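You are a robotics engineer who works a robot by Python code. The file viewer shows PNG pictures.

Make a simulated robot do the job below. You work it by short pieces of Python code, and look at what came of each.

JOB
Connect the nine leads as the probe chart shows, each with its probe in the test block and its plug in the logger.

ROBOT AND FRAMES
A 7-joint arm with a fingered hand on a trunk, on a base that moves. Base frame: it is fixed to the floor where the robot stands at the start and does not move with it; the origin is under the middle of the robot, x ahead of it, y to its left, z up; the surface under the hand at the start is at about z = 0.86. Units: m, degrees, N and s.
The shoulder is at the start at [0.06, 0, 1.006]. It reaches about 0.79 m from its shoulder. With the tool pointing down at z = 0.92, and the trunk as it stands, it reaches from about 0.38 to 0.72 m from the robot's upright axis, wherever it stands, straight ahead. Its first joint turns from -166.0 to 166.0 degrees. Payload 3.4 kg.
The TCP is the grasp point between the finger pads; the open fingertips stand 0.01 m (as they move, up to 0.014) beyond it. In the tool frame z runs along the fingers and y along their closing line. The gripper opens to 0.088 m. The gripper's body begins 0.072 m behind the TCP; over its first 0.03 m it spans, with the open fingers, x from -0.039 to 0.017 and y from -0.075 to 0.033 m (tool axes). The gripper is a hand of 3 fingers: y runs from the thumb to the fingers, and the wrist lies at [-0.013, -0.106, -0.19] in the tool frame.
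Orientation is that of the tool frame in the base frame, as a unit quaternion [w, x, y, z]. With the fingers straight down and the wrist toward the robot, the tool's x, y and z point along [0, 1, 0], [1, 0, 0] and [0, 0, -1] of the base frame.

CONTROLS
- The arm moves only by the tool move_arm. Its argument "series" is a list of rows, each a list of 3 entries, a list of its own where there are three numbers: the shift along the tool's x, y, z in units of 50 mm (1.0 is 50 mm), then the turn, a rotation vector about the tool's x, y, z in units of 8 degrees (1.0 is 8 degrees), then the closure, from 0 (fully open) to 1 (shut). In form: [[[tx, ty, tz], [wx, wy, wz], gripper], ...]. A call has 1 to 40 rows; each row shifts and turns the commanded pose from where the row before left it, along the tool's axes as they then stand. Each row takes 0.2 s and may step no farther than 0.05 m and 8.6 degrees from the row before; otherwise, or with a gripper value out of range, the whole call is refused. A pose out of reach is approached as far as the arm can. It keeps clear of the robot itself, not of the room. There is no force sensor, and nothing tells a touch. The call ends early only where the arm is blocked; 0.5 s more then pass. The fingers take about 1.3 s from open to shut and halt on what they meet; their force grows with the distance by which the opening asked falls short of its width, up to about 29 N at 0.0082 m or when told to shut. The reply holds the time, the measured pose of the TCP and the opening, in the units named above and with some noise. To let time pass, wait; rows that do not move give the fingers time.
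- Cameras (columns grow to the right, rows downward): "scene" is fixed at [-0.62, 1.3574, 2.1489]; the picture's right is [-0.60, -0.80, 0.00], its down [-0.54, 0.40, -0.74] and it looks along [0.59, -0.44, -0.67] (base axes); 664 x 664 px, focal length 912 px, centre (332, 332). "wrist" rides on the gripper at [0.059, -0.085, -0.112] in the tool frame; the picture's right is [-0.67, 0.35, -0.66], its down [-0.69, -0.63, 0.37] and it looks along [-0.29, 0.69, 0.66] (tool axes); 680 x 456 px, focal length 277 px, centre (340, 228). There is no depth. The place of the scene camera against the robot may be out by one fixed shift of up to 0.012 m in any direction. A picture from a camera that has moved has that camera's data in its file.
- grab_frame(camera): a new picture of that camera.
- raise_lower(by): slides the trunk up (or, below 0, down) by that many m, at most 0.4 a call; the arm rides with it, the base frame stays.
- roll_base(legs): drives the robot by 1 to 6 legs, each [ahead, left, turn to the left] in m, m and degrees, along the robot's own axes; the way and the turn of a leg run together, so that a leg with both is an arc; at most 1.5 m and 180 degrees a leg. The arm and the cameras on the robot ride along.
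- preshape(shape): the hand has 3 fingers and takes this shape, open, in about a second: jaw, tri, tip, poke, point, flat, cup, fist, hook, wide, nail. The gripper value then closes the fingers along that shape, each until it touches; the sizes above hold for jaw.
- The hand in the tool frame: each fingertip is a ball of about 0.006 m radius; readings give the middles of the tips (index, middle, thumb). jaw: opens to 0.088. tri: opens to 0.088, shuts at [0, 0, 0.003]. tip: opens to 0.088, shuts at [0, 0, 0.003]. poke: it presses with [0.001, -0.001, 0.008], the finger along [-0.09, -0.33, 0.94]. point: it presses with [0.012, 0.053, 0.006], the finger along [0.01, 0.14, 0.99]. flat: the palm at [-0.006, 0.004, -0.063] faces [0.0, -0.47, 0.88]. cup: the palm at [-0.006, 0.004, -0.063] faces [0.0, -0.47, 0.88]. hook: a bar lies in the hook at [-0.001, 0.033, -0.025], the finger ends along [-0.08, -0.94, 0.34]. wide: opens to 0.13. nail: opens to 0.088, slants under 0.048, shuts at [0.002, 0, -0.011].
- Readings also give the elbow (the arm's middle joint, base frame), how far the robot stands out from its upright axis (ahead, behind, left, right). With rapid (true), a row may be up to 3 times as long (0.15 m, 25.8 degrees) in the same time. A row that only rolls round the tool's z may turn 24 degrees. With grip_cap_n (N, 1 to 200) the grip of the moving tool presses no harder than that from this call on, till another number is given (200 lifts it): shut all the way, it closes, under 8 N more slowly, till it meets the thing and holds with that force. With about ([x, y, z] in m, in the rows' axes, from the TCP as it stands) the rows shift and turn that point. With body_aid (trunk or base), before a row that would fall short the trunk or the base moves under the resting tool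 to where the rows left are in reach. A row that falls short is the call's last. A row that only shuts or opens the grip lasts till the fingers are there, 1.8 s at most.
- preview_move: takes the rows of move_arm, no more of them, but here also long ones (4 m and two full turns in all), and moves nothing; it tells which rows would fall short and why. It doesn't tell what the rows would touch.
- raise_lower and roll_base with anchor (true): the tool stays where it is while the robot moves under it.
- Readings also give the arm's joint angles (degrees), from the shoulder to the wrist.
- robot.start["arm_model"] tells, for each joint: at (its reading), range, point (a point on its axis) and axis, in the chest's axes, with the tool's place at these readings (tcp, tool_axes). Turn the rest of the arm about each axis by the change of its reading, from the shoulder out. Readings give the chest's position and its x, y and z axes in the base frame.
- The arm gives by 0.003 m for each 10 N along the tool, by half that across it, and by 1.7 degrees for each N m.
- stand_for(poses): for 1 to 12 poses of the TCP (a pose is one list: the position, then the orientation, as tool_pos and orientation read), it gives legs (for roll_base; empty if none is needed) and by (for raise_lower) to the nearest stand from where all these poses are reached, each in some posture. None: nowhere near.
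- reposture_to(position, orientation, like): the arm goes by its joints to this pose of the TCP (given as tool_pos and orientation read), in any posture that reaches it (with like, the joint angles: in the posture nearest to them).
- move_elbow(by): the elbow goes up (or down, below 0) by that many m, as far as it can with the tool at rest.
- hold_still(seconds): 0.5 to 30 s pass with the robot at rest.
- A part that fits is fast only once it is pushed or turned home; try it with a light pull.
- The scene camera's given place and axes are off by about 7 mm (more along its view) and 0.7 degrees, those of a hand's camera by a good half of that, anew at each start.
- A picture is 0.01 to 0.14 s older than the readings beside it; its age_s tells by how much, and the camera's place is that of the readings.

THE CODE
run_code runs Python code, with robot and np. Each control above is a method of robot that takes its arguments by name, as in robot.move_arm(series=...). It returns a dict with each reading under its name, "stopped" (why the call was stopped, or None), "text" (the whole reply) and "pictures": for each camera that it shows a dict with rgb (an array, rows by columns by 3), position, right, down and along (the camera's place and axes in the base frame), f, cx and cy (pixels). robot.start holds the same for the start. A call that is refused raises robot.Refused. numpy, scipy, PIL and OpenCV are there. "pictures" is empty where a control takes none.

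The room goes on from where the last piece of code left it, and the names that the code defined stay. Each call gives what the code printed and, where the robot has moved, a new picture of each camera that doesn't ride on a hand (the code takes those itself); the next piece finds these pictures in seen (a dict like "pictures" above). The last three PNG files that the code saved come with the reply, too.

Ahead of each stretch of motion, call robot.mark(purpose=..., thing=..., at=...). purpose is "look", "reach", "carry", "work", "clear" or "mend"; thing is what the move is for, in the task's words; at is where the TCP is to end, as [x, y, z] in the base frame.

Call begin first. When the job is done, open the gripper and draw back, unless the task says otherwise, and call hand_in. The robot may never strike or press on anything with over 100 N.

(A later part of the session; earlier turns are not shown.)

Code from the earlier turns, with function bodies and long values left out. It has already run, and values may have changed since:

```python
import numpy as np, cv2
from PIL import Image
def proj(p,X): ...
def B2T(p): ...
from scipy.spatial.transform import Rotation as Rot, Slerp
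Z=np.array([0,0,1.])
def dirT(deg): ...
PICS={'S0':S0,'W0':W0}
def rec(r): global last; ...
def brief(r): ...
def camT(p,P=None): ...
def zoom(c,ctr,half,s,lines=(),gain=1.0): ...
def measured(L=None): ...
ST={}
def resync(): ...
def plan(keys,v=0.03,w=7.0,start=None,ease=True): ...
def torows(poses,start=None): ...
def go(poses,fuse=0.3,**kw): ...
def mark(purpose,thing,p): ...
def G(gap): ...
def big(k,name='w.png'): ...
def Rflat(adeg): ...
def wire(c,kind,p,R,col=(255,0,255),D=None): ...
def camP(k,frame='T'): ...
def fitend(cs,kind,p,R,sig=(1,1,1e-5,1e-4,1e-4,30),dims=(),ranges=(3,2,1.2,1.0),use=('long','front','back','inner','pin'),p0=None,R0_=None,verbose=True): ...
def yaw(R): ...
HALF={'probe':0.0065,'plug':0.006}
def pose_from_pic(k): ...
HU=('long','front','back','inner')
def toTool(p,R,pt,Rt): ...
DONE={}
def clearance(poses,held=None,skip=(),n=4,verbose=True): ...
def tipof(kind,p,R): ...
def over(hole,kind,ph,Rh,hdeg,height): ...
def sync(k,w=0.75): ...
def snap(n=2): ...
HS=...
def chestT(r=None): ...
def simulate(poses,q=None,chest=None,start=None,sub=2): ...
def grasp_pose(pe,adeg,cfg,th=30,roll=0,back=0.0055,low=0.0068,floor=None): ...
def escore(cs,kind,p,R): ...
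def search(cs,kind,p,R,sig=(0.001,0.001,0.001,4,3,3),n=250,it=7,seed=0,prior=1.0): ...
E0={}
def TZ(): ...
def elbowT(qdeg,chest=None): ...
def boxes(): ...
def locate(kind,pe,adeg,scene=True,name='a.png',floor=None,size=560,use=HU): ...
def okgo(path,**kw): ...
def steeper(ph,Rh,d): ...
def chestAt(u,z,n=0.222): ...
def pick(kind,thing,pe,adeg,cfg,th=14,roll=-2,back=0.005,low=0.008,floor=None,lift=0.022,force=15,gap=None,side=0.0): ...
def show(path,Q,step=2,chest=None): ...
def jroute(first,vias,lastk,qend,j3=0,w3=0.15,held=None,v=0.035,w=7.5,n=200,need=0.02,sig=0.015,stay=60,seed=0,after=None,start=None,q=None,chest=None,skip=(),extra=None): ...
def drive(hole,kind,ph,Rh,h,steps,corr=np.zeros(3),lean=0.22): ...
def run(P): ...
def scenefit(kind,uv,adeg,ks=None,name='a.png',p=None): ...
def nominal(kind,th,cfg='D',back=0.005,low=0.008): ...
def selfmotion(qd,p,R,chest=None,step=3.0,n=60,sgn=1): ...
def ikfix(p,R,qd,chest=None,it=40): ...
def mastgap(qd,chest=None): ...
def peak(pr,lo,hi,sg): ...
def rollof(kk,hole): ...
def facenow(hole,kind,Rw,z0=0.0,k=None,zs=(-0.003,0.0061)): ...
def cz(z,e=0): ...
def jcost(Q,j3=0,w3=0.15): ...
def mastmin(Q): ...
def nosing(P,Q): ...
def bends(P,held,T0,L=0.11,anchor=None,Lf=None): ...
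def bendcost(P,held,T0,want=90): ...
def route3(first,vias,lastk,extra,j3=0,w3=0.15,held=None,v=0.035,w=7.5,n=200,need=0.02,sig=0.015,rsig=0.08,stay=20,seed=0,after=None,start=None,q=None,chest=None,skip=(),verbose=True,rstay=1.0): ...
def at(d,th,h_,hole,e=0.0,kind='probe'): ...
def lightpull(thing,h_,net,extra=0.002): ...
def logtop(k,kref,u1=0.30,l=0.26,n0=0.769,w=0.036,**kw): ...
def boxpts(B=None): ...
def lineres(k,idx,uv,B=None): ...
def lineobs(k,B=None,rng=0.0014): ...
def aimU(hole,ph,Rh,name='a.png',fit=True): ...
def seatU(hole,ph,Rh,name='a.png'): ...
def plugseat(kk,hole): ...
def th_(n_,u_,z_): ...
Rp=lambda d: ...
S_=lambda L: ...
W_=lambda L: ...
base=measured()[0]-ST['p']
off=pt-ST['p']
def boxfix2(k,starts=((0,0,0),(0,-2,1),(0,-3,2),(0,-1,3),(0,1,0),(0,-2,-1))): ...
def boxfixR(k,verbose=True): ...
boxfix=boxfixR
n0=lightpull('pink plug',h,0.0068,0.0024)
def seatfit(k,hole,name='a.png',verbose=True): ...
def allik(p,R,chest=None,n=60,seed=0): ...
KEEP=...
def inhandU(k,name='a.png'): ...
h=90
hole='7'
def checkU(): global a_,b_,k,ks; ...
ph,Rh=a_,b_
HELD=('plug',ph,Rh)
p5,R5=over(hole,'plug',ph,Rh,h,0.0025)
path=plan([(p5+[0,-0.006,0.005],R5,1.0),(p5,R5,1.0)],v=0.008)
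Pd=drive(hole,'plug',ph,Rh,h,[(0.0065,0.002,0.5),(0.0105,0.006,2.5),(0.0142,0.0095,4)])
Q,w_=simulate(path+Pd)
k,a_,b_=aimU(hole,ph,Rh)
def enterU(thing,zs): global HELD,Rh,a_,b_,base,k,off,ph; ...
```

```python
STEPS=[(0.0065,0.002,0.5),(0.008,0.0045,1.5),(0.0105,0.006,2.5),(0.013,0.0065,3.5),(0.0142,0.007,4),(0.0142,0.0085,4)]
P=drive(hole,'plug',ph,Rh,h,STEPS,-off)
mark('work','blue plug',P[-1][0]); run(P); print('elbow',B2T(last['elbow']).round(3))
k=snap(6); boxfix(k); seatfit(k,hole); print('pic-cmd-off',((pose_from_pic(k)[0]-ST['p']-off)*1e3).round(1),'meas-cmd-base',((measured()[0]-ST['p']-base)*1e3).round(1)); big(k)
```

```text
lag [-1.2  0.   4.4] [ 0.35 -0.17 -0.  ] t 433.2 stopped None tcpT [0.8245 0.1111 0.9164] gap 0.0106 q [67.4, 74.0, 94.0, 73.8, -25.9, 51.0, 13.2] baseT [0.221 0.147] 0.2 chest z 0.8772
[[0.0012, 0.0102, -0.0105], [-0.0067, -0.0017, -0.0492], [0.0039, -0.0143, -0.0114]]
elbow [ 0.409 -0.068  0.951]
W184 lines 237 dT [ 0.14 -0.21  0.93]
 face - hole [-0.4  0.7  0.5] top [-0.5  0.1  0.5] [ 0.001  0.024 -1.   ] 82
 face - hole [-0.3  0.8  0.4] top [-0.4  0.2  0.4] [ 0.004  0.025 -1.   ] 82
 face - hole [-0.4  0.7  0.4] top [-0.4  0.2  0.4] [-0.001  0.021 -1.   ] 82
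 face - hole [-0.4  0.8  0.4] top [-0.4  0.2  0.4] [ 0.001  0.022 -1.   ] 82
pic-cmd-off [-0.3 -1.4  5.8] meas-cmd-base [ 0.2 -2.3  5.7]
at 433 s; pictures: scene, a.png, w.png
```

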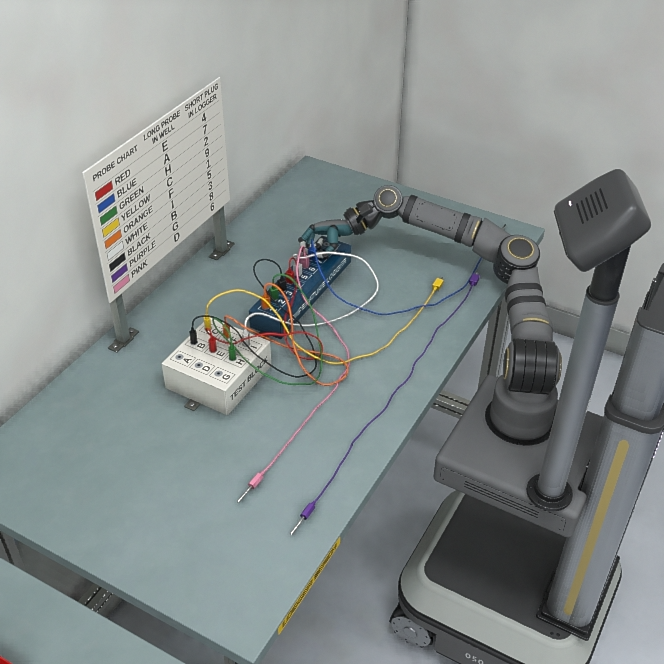

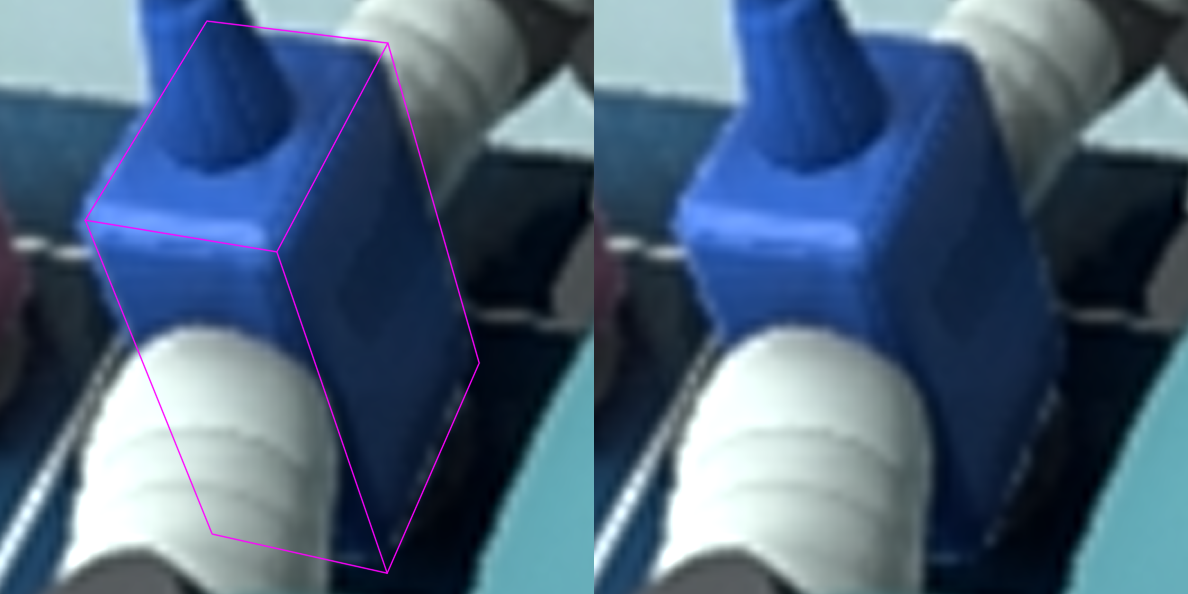

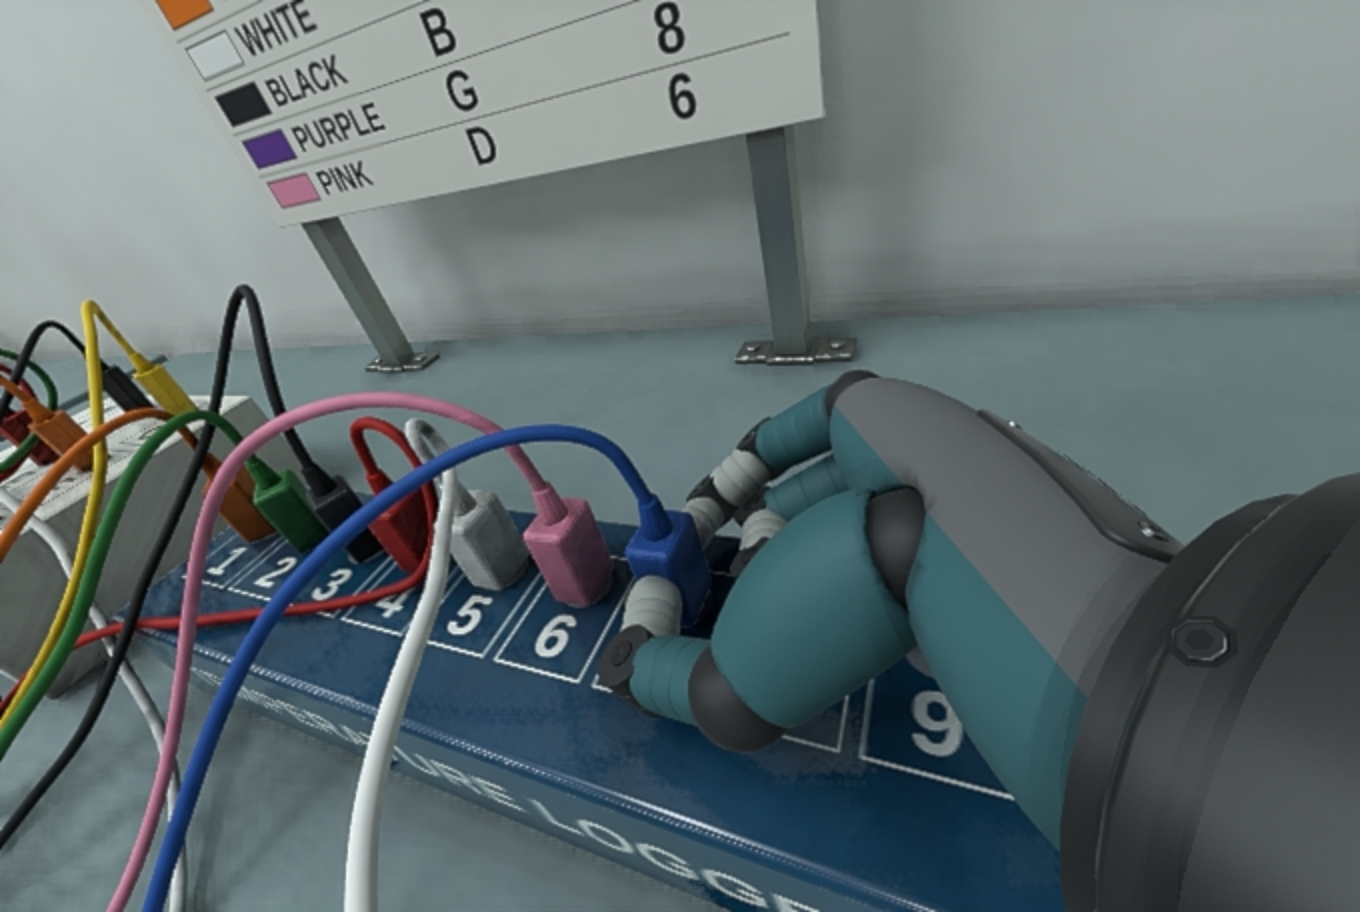

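```python
def pullcheck(thing,net,extra=0.0022):
    global n0,k
    n0=lightpull(thing,h,net,extra)
    k=snap(6); boxfix(k); seatfit(k,hole); print('pic-cmd-off',((pose_from_pic(k)[0]-ST['p']-off)*1e3).round(1),'meas-cmd-base',((measured()[0]-ST['p']-base)*1e3).round(1))
pullcheck('blue plug',0.0062)
```

```text
lag [-1.1  0.5 -3.1] [0.11 0.17 0.03] t 434.1 stopped None tcpT [0.8245 0.1104 0.9172] gap 0.0101 q [67.3, 73.5, 94.0, 73.5, -25.7, 51.5, 13.4] baseT [0.221 0.147] 0.2 chest z 0.8757
[[0.0012, 0.0102, -0.0105], [-0.0067, -0.0017, -0.0492], [0.0028, -0.0138, -0.0106]]
W185 lines 149 dT [-0.09  0.39  0.81]
 face - hole [-1.   0.4  0.7] top [-0.8 -0.3  0.7] [-0.009  0.025 -1.   ] 82
 face - hole [-0.4  0.6  0.4] top [-0.5 -0.1  0.4] [ 0.004  0.026 -1.   ] 82
 face - hole [-0.5  0.5  0.5] top [-0.6 -0.1  0.5] [ 0.004  0.024 -1.   ] 82
 face - hole [-0.5  0.5  0.4] top [-0.6 -0.1  0.4] [ 0.003  0.021 -1.   ] 81
pic-cmd-off [-0.4 -0.2 -1.6] meas-cmd-base [ 0.2 -1.9 -1.8]
at 434 s; pictures: scene, a.png
```

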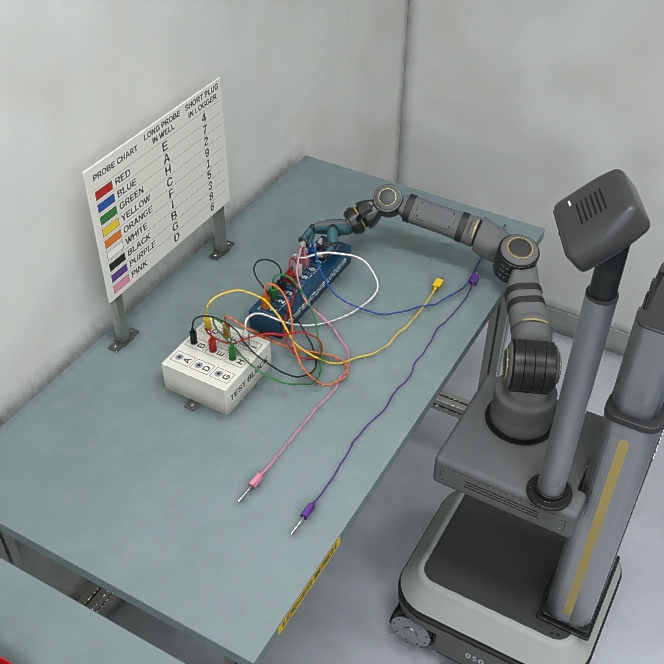

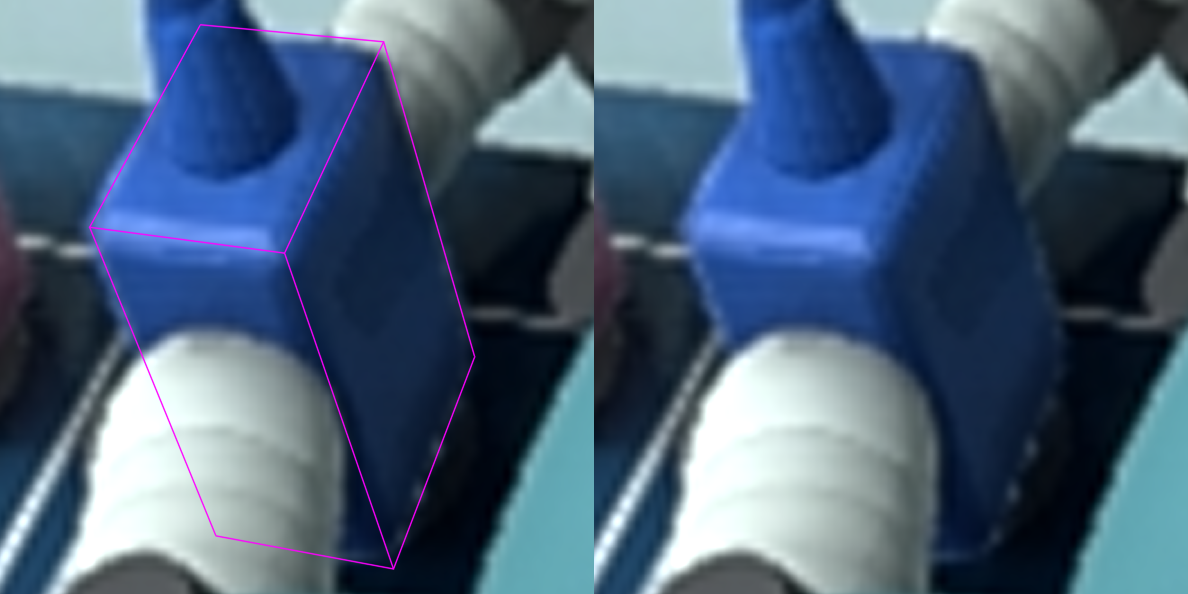

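```python
DONE['7']='blue'
print(chestT()[0])
```

```text
[0.2239894  0.14876746 0.8757    ]
at 434 s; pictures: none, as the robot has not moved
```

```python
lo_=np.array([-164,-84,-147,2,-164,-115,-172]); hi_=np.array([164,118,147,147,164,115,172])
def margin(q): return min((q-lo_).min(),(hi_-q).min())
phU,RhU=nominal('probe',27,'U',back=0.006,low=0.006); phD,RhD=nominal('probe',20,'D',back=0.006,low=0.006)
for h_ in (0,-10,-20,-30):
    p_,R_=over('A','probe',phU,RhU,h_,-0.0425-0.003); print('U h',h_,end=' '); clearance([(p_,R_,1.0)],None,n=4)
    for ub in (0.33,0.37,0.42):
        ch=chestAt(ub,0.877); q,e=ikfix(p_,R_,[93,-68,86,84,12,56,140],ch); print('    base',ub,q.round(0),round(margin(q)),round(e*1e3),elbowT(q,ch).round(2),round(mastgap(q),3))
for h_ in (-45,-60,-75):
    p_,R_=over('A','probe',phD,RhD,h_,-0.0425-0.003); print('D h',h_,end=' '); clearance([(p_,R_,1.0)],None,n=4)
    for ub in (0.5,0.58):
        ch=chestAt(ub,0.877); o=allik(p_,R_,ch,n=25)
        if o: m,q=o[0]; print('    base',ub,q.round(0),round(m),elbowT(q,ch).round(2),round(mastgap(q),3))
```

```text
U h 0 clear: in B 2mm ipip@0, in E 3mm mmcp@0, tail E 8mm mmcp@0, block 8mm mpip@0
    base 0.33 [115. -71.  94.  53.  13.  59. 138.] 13 0 [0.42 0.54 0.96] 0.269
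    base 0.37 [112. -69.  93.  65.  13.  51. 135.] 15 0 [0.4  0.58 0.97] 0.257
    base 0.42 [111. -66.  93.  75.  13.  42. 131.] 18 0 [0.4  0.63 0.98] 0.251
U h -10 clear: block 8mm mpip@0, in B 8mm ipip@0, in E 10mm iprox@0, tail E 13mm imcp@0
    base 0.33 [131. -75.  94.  23.  14.  82. 146.] 9 0 [0.47 0.5  0.94] 0.328
    base 0.37 [120. -73.  93.  47.  13.  68. 142.] 11 0 [0.44 0.57 0.95] 0.291
    base 0.42 [117. -70.  92.  61.  13.  58. 139.] 14 0 [0.42 0.62 0.96] 0.277
U h -20 clear: block 8mm mpip@0, in E 11mm ipip@0, in B 13mm idip@0, tail E 17mm ipip@0
    base 0.33 [135. -76.  93.  15.  14.  95. 151.] 8 37 [0.49 0.49 0.94] 0.342
    base 0.37 [138. -76.  94.  15.  14.  92. 150.] 8 14 [0.49 0.51 0.94] 0.352
    base 0.42 [128. -74.  92.  42.  13.  76. 145.] 10 0 [0.46 0.6  0.95] 0.317
U h -30 clear: block 8mm mpip@0, in E 13mm ipip@0, in B 16mm idip@0, tail E 19mm ipip@0
    base 0.33 [135. -77.  91.  15.  13. 103. 153.] 7 71 [0.49 0.48 0.94] 0.343
    base 0.37 [138. -76.  92.  15.  13. 101. 153.] 8 48 [0.49 0.51 0.94] 0.353
    base 0.42 [142. -76.  93.  15.  14.  97. 151.] 8 22 [0.5  0.55 0.94] 0.366
D h -45 clear: block 0mm camera@0, in E 16mm tip_@0, in B 22mm tip_@0, tail E 22mm tip_@0
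    base 0.5 [  -9.   17.    0.   97. -116.   17.   43.] 48 [0.39 0.52 1.12] 0.311
    base 0.58 [   3.   16.    1.   98. -151.   10.   75.] 13 [0.39 0.57 1.12] 0.323
D h -60 clear: block 8mm tip_@0, in E 22mm tip_@0, in B 28mm ttip@0, tail E 28mm tip_@0
    base 0.5 [-15.  23.   1.  89. -93.  36.  28.] 58 [0.41 0.53 1.1 ] 0.318
    base 0.58 [  -3.   20.    2.   93. -102.   26.   32.] 54 [0.4  0.59 1.11] 0.327
D h -75 clear: block 8mm tip_@0, in E 30mm tip_@0, in B 31mm ttip@0, tail E 36mm tip_@0
    base 0.5 [-19.  32.   0.  75. -83.  53.  22.] 62 [0.44 0.55 1.08] 0.332
    base 0.58 [ -8.  27.   2.  82. -88.  45.  24.] 65 [0.43 0.6  1.09] 0.341
at 434 s; pictures: none, as the robot has not moved
```

```python
def releaseU(thing,back=0.026,up=0.012):
    global k
    R_=ST['R'].copy(); P=[(n0-Z*0.0008,R_,1.0),(n0-Z*0.0008,R_,G(0.024))]
    p1=n0-dirT(h)*back+[0,0,up]
    P+=plan([(n0-dirT(h)*0.010+[0,0,0.002],R_,G(0.024)),(p1,R_,G(0.025))],v=0.011,start=(n0-Z*0.0008,R_,G(0.024)))
    mark('clear',thing,p1); go(P)
    k=snap(6); boxfix(k); seatfit(k,hole); big(k)
releaseU('blue plug')
print('elbow',B2T(last['elbow']).round(3))
```

```text
rows 6 err mm [-1.6  0.6 -2.1] deg [0.22 0.1  0.12] t 436.6 stopped None tcpT [0.8236 0.0837 0.927 ] gap 0.0247 q [66.8, 73.5, 94.4, 67.6, -24.5, 56.6, 11.3] baseT [0.221 0.147] 0.2 chest z 0.8759
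W186 lines 275 dT [ 0.07 -0.48 -0.03]
 face - hole [-0.7 -0.2  0.5] top [-0.5 -0.1  0.5] [-0.006 -0.006 -1.   ] 111
 face - hole [-0.6 -0.2  0.4] top [-0.4 -0.   0.4] [-0.007 -0.005 -1.   ] 110
 face - hole [-0.6 -0.   0.3] top [-0.3  0.1  0.3] [-0.009 -0.004 -1.   ] 109
 face - hole [-0.6  0.1  0.5] top [-0.5 -0.2  0.5] [-0.004  0.01  -1.   ] 109
elbow [ 0.415 -0.066  0.953]
at 437 s; pictures: scene, a.png, w.png
```

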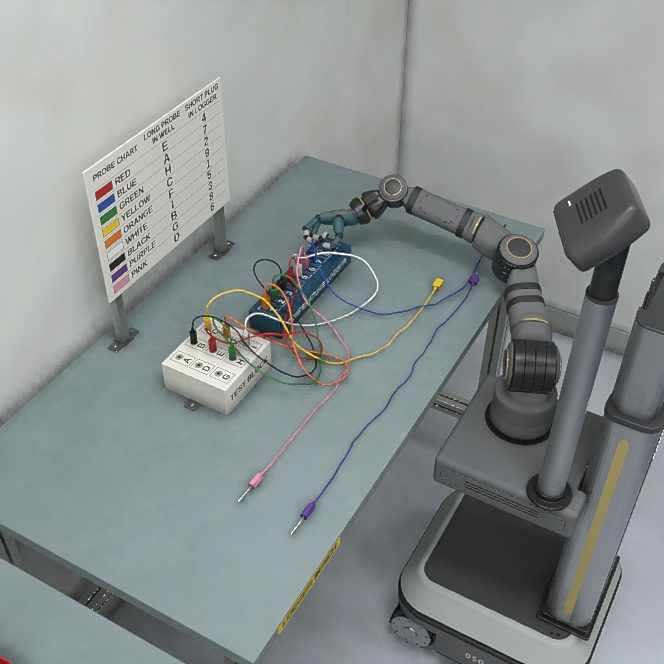

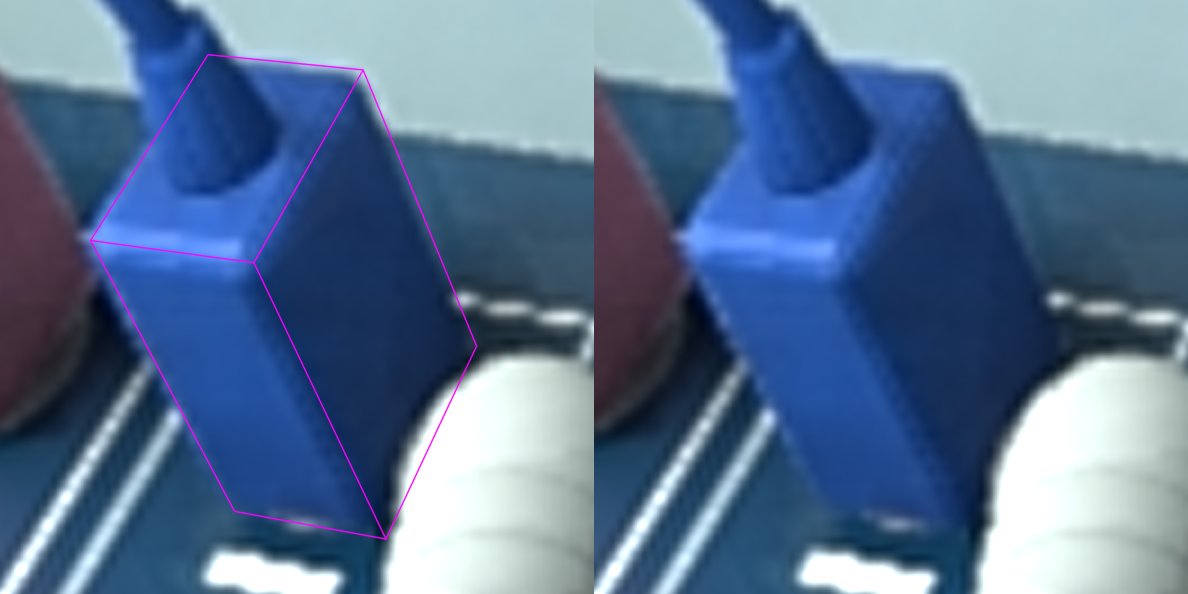

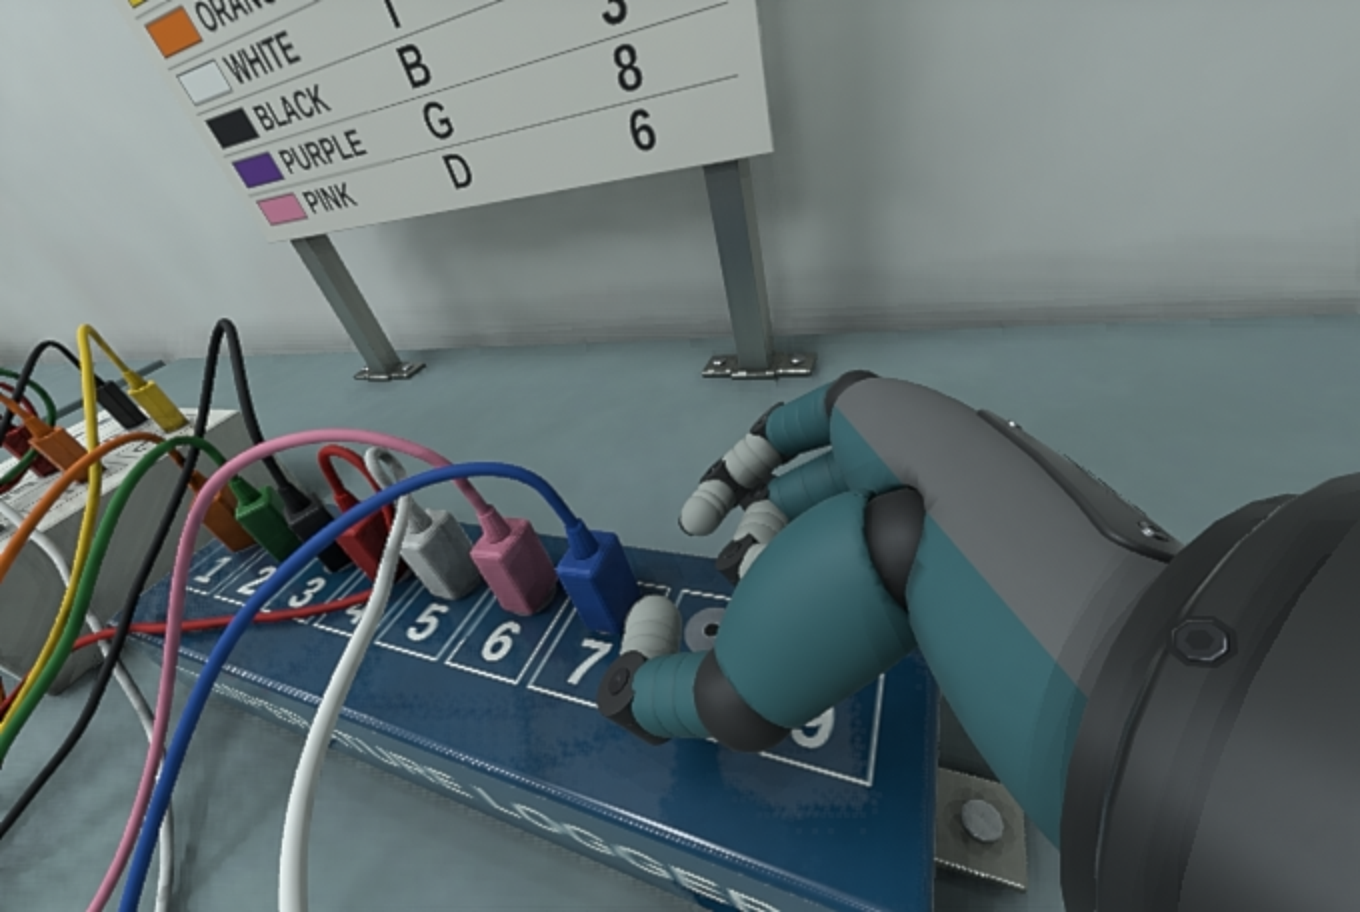

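```python
KEEP+=[('blue arch',np.array([0.68,0.10,0.]),np.array([0.835,0.16,0.99]))]
pe=np.array([0.521,-0.244,TZ()+HALF['probe']]); ad=-92
pg,Rg=grasp_pose(pe,ad,'D',th=20,roll=0.5,back=0.006,low=0.006); pH=pg+[0,0,0.032]; print(Rg.round(2))
o=allik(pH,Rg,n=60)
for m,q in o[::6]: print(round(m),q.round(0),elbowT(q).round(2))
Qs=selfmotion(last['joint angles'],ST['p'],ST['R'],n=60,step=5)
for q in Qs[::5]: print(q.round(0),elbowT(q).round(3))
```

```text
[[-0.03 -1.   -0.02]
 [-0.94  0.03 -0.34]
 [ 0.34  0.01 -0.94]]
17 [ 44.  29.   2.  72. -38.  98. 148.] [0.4  0.04 1.09]
16 [ 47.  29.   7.  72. -40.  99. 149.] [0.39 0.04 1.09]
15 [ 51.  30.  12.  72. -43. 100. 150.] [0.39 0.03 1.09]
14 [ 53.  30.  16.  72. -44. 101. 151.] [0.39 0.03 1.08]
21 [ 25.  31. -26.  72. -26.  94. 141.] [0.42 0.07 1.08]
23 [ 17.  34. -40.  72. -19.  92. 137.] [0.44 0.08 1.08]
25 [  8.  40. -56.  72.  -9.  90. 130.] [0.46 0.09 1.06]
25 [  6.  43. -62.  72.  -5.  90. 128.] [0.47 0.1  1.06]
0 [-101.  -43. -118.   72.  -68.  115.  161.] [ 0.35 -0.03  1.06]
[ 67.  73.  94.  68. -25.  57.  11.] [ 0.414 -0.066  0.953]
[67. 64. 82. 68. -7. 55.  2.] [ 0.41  -0.055  0.985]
[64. 56. 70. 68. 11. 55. -7.] [ 0.411 -0.038  1.012]
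[ 59.  49.  56.  68.  27.  57. -15.] [ 0.415 -0.016  1.034]
[ 52.  43.  40.  68.  42.  61. -21.] [0.423 0.008 1.05 ]
[ 42.  39.  22.  68.  55.  66. -26.] [0.433 0.033 1.059]
[ 31.  37.   4.  68.  66.  71. -29.] [0.444 0.056 1.063]
[ 19.  38. -14.  68.  77.  77. -31.] [0.457 0.079 1.061]
[  8.  41. -33.  68.  88.  83. -32.] [0.472 0.102 1.054]
[ -1.  46. -51.  68. 100.  90. -31.] [0.488 0.124 1.04 ]
[ -7.  54. -67.  68. 113.  98. -29.] [0.506 0.144 1.017]
[-10.  64. -82.  68. 129. 105. -25.] [0.523 0.156 0.986]
at 437 s; pictures: none, as the robot has not moved
```

```python
mark('reach','blue probe',pg); r=rec(robot.move_elbow(by=0.108)); brief(r); print(B2T(last['elbow']).round(3),((measured()[0]-ST['p'])*1e3).round(1)); resync()
pe,ad=scenefit('probe',None,-92,p=pe)
```

```text
t 438.4 stopped None tcpT [0.8237 0.084  0.927 ] gap 0.0247 q [48.0, 41.0, 32.7, 68.0, 47.9, 62.6, -23.7] baseT [0.221 0.147] 0.2 chest z 0.8787
[0.426 0.018 1.058] [-1.   0.7 -1.5]
probe [([0.5115, -0.2468, 0.8661], np.float64(-96.1), 14), ([0.52, -0.2377, 0.866], np.float64(-104.4), 13)]
at 438 s; pictures: scene, a.png
```

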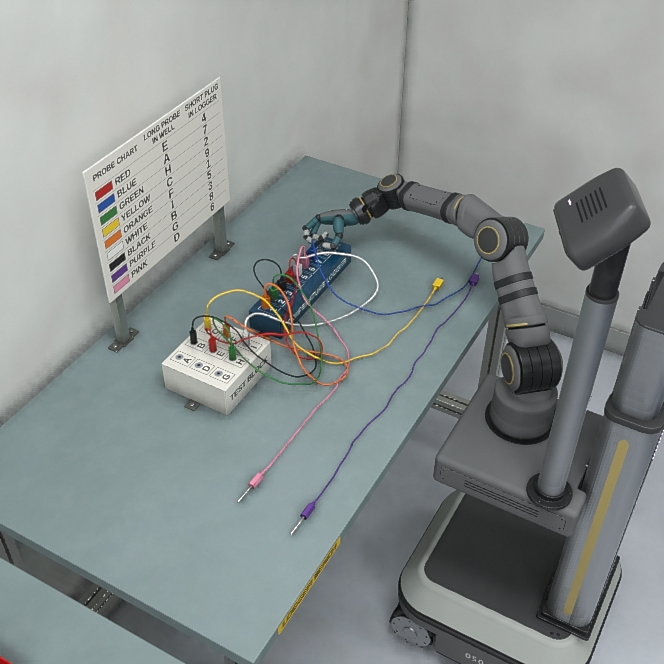

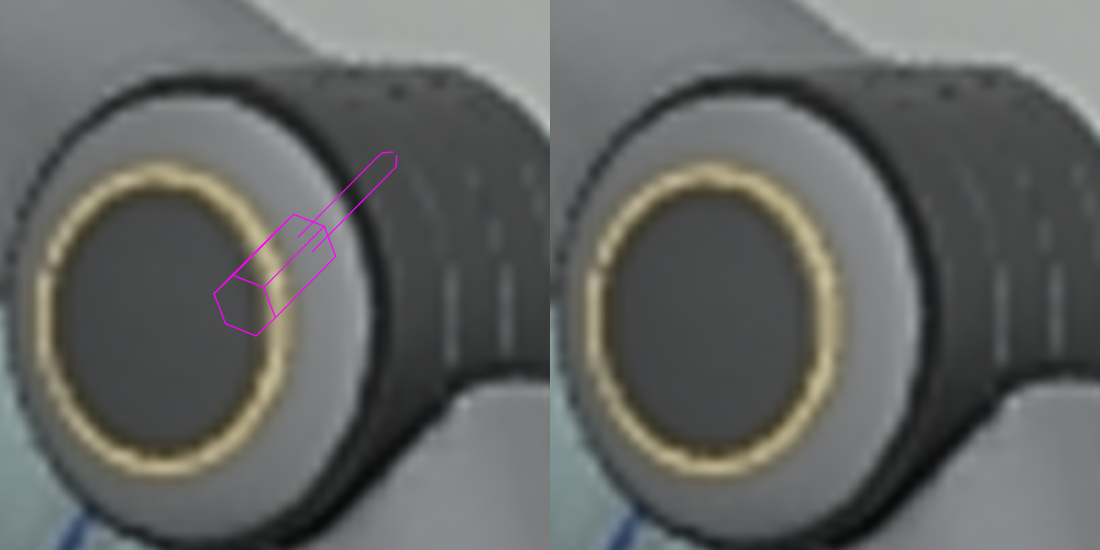

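```python
names=sorted([a for a in PICS if a[0]=='S'],key=lambda a:int(a[1:]))[-6:]; print(names)
p0_,R0_=E0['blue probe']
Image.fromarray(np.hstack([zoom(camT(PICS[n_]),(494,240),25,9,wire(camT(PICS[n_]),'probe',p0_,R0_),1.1) for n_ in names[-5:-2]])).save('a.png')
```

```text
['S145', 'S146', 'S147', 'S148', 'S149', 'S150']
at 438 s; pictures: a.png
```

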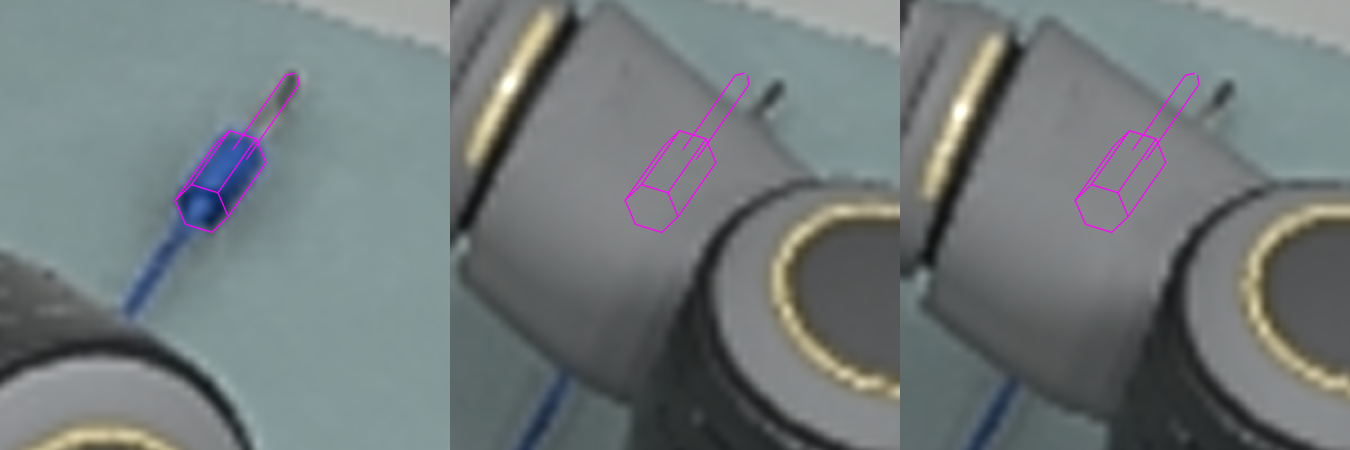

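```python
pe=np.array([0.5143,-0.244,TZ()+HALF['probe']]); ad=-90
pg,Rg=grasp_pose(pe,ad,'D',th=20,roll=0.5,back=0.006,low=0.006); pH=pg+[0,0,0.032]
qe,e_=ikfix(pH,Rg,[44,29,2,72,-38,98,148]); print(qe.round(0),e_)
g_=G(0.026); R_=ST['R']
first=[(ST['p']+[-0.002,-0.028,0.026],Rot.from_rotvec([-6,0,0],degrees=True).as_matrix()@R_,g_)]
P,Q,c=jroute(first,[(np.array([0.76,-0.04,0.985]),0.2),(np.array([0.65,-0.15,0.98]),0.55),(np.array([0.55,-0.225,0.94]),0.87)],[(pH+[0.002,0.002,0.012],Rg,g_),(pH,Rg,g_)],qe,extra=nosing,stay=10,n=250,v=0.042,w=8.3,need=0.014,j3=10)
clearance(P[1:],None,n=5); show(P,Q,3); print(mastmin(Q)); print(robot.preview_move(series=torows(P[:40]))['text'][:200])
```

```text
[ 44.  27.   2.  75. -39.  96. 147.] 2.117427121409392e-16
route 26 rows cost 26.2 short 0.0 nudges [[-2.0, 2.0, -11.0], [-10.0, 11.0, 0.0], [-3.0, 6.0, -8.0]]
end [ 32.  28. -15.  75. -32.  93. 143.] j1 32..49 j4 54..75 j5 -32..45 j6 65..95 j7 -22..143 step 9 miss 0 elbow [0.41 0.06 1.09]
clear: in 7 27mm itip@0, logger 29mm mpip@0, blue arch 31mm itip@0, table 31mm itip@24, tail 7 33mm itip@0
[0.817 0.039 0.96 ] h 90 dip 39 [ 46.  41.  27.  54.  39.  71. -15.] [0.43 0.02 1.05]
[ 0.776 -0.019  0.972] h 85 dip 41 [48. 32. 19. 59. 33. 73.  5.] [0.4  0.03 1.08]
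[ 0.73  -0.066  0.976] h 75 dip 42 [49. 23. 11. 66. 27. 74. 24.] [0.38 0.05 1.11]
[ 0.688 -0.101  0.979] h 62 dip 46 [47. 16.  5. 71. 17. 75. 45.] [0.36 0.07 1.12]
[ 0.647 -0.134  0.98 ] h 48 dip 51 [44. 13. -0. 72.  5. 79. 66.] [0.35 0.08 1.12]
[ 0.608 -0.168  0.972] h 30 dip 58 [42. 14. -4. 72. -5. 84. 87.] [0.35 0.08 1.12]
[ 0.574 -0.198  0.952] h 4 dip 67 [ 38.  16.  -8.  72. -15.  87. 109.] [0.36 0.08 1.12]
[ 0.539 -0.225  0.926] h -47 dip 73 [ 34.  22. -12.  73. -26.  92. 130.] [0.38 0.07 1.11]
[ 0.514 -0.241  0.887] h -91 dip 70 [ 32.  28. -15.  75. -32.  93. 143.] [0.41 0.06 1.09]
0.342
every row is in reach
fingertips at the last pose, as now bent (base frame): [[0.55, -0.015, 0.899], [0.562, 0.01, 0.924], [0.583, 0.001, 0.899]]
at 438 s; pictures: scene
```

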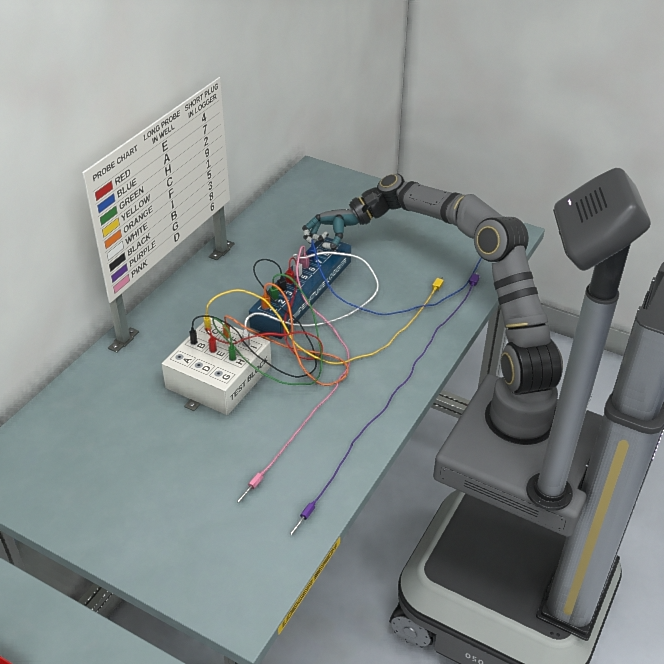

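```python
print([b[0] for b in boxes()][:12], min((p+HS[:,:3]@R.T)[:,1].min() for p,R,g in P))
mark('reach','blue probe',pg)
if okgo(P):
    k,pe1,ad1=locate('probe',pe,ad); big(k)
```

```text
['block', 'logger', 'table', 'chart', 'in I', 'tail I', 'in F', 'tail F', 'in 4', 'tail 4', 'in 3', 'tail 3'] -0.2589807468662284
rows 26 err mm [-0.4  3.2  2.5] deg [-0.32 -0.05 -0.15] t 444.0 stopped None tcpT [ 0.5129 -0.2377  0.89  ] gap 0.0258 q [30.1, 27.6, -17.8, 75.7, -31.1, 92.7, 142.8] baseT [0.221 0.147] 0.2 chest z 0.8787
W187 rings 0 pic-cmd [-0.1  2.3  1.3] end [ 0.5149 -0.2429  0.8661] -91.5 moved [0.6 1.1] -1.5 score 46
at 444 s; pictures: scene, a.png, w.png
```

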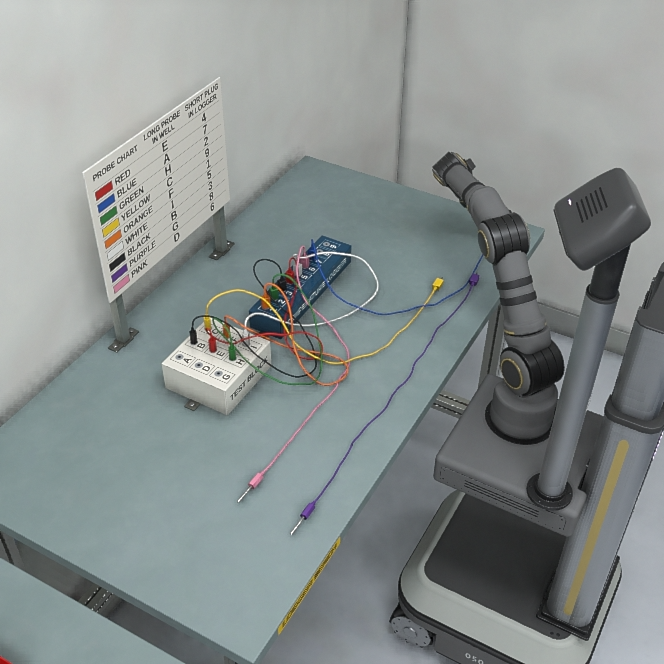

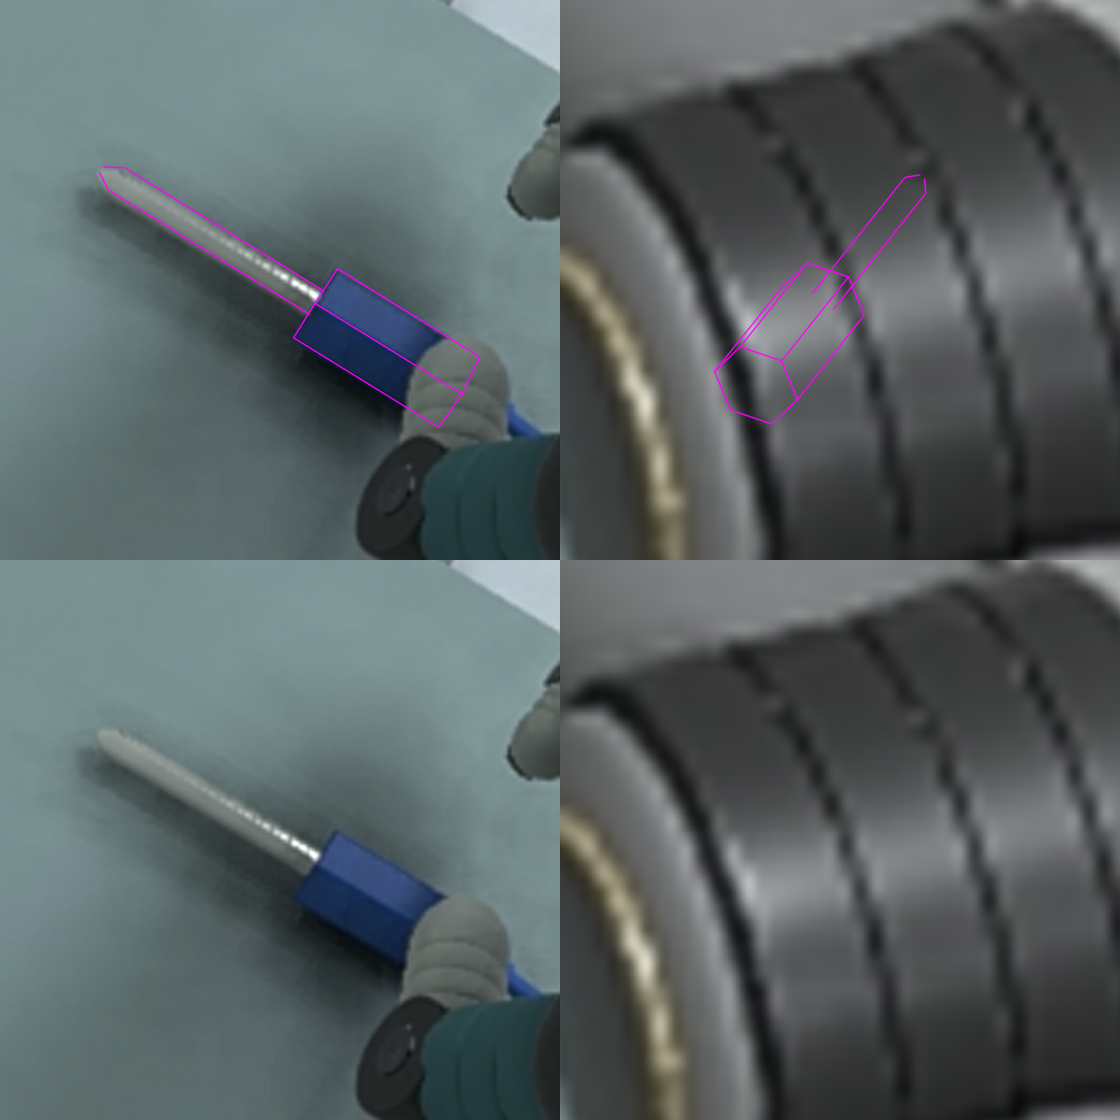

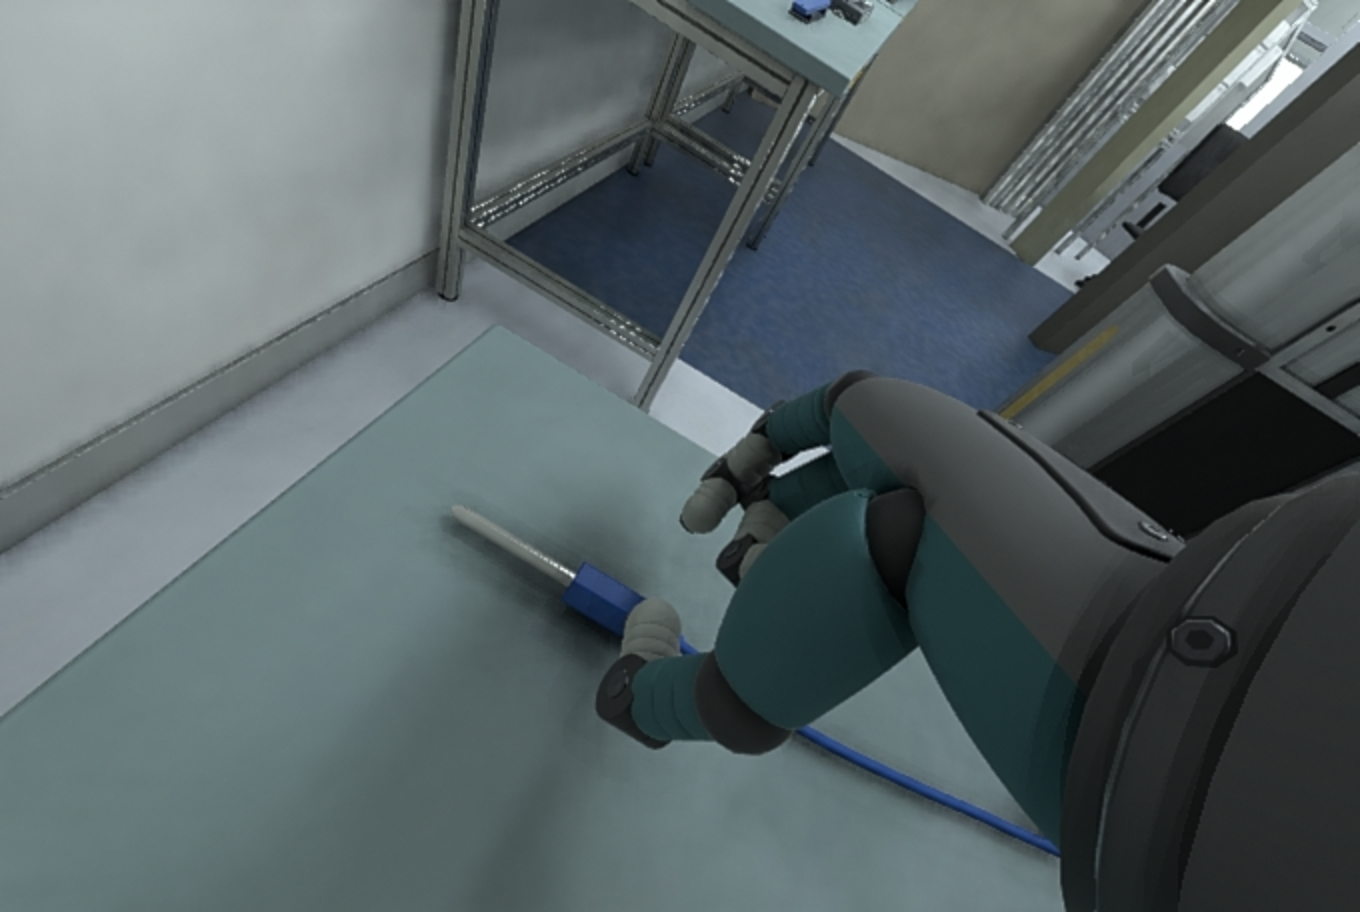

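```python
def zscan(kind,k,pe1,ad1):
    cw=camP(k); z0=TZ()+HALF[kind]; pt,Rt=pose_from_pic(k); p_w=pe1-(ST['p']-pt)*[1,1,0]; p_w[2]=z0; d=p_w-cw['position']; d/=-d[2]; out=[]
    for dz in np.arange(-0.004,0.0041,0.001):
        p_,R_=fitend([cw],kind,p_w-d*dz,Rflat(ad1),use=HU,ranges=(2,1.2,1),sig=(0.002,0.002,1e-5,1e-4,1e-4,3),verbose=False); s=escore([cw],kind,p_,R_); print(round(dz*1e3),p_.round(4),round(yaw(R_),1),round(s,1))
    print('pe1',pe1.round(4),'meas',measured()[0].round(4),'pic',pt.round(4),'cmd',ST['p'].round(4))
zscan('probe',k,pe1,ad1)
```

```text
-4 [ 0.5126 -0.2424  0.8621] -91.2 33.5
-3 [ 0.5132 -0.243   0.8631] -91.3 52.1
-2 [ 0.5138 -0.2429  0.8641] -91.6 34.9
-1 [ 0.5143 -0.2429  0.8651] -91.5 44.6
0 [ 0.5149 -0.2429  0.8661] -91.5 43.4
1 [ 0.5155 -0.2429  0.8671] -91.8 29.6
2 [ 0.516  -0.2429  0.8681] -91.5 49.6
3 [ 0.5165 -0.2429  0.8691] -91.5 49.1
4 [ 0.5169 -0.2429  0.8701] -91.1 54.2
pe1 [ 0.5149 -0.2438  0.8661] meas [ 0.5133 -0.2377  0.8894] pic [ 0.5135 -0.2375  0.8889] cmd [ 0.5135 -0.2385  0.8884]
at 444 s; pictures: none, as the robot has not moved
```

```python
res=pick('probe','blue probe',pe1,ad1,'D',th=20,roll=0.5,back=0.006,low=0.006,force=12,lift=0.025,gap=0.022,side=0.0008)
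def inhandP(k,a0,b0,name='a.png',pivs=(-8,0,8),rolls=(-20,0,20)):
    cw=camP(k,'tool'); outs=[]
    for d in pivs:
        a,b=steeper(a0,b0,d) if d else (a0,b0)
        for r_ in rolls:
            a2,b2,sc=search([cw],'probe',a,b@Rot.from_rotvec([r_,0,0],degrees=True).as_matrix(),sig=(0.0012,0.001,0.001,8,4,4),n=150,it=7,seed=1); outs.append((sc,a2,b2))
    outs.sort(key=lambda t:-t[0])
    for sc,a2,b2 in outs[:4]: print((a2*1e3).round(1),b2[:,0].round(3),'theta',round(np.degrees(np.arcsin(b2[2,0])),1),'tip',(tipof('probe',a2,b2)*1e3).round(1),round(sc))
    sc,a2,b2=outs[0]; Image.fromarray(np.vstack([zoom(cw,proj(cw,a2+b2[:,0]*0.018),100,6,w_,1.4)[300:900] for w_ in (wire(cw,'probe',a2,b2),())])).save(name); return a2,b2
if res:
    k=snap(5); a0,b0=toTool(pe1,Rflat(ad1),*res); print((a0*1e3).round(1),b0[:,0].round(3)); ph,Rh=inhandP(k,a0,b0); big(k)
```

```text
rows 6 err mm [-0.5 -0.2  1.2] deg [-0.22 -0.01 -0.15] t 446.4 stopped None tcpT [ 0.5136 -0.2411  0.8566] gap 0.0123 q [32.5, 30.0, -14.8, 77.9, -31.3, 90.0, 146.9] baseT [0.221 0.147] 0.2 chest z 0.8776
shut: [[0.0041, 0.009, -0.0121], [-0.0071, -0.0031, -0.0427], [0.0021, -0.0143, -0.012]]
rows 5 err mm [-0.8 -1.1 -0.9] deg [-0.3  -0.07 -0.19] t 447.8 stopped None tcpT [ 0.5122 -0.2423  0.8792] gap 0.0073 q [32.5, 29.1, -15.3, 74.9, -31.4, 93.0, 144.6] baseT [0.221 0.147] 0.2 chest z 0.8776
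lifted: [[0.0025, 0.0079, -0.0103], [-0.0067, -0.0019, -0.0492], [0.0024, -0.0134, -0.0128]]
[ 6.8 -1.3 -9.4] [ 0.94  -0.     0.342]
[ 6.1 -2.9 -9.7] [ 0.928 -0.043  0.37 ] theta 21.7 tip [58.5 -5.3 11.2] 247
[ 5.9 -2.2 -8.9] [ 0.925 -0.04   0.377] theta 22.2 tip [58.1 -4.5 12.4] 224
[ 5.9 -2.3 -9. ] [ 0.926 -0.042  0.374] theta 22.0 tip [58.3 -4.6 12.1] 221
[ 5.9 -2.2 -8.8] [ 0.927 -0.043  0.373] theta 21.9 tip [58.2 -4.6 12.2] 221
at 448 s; pictures: scene, a.png, w.png
```

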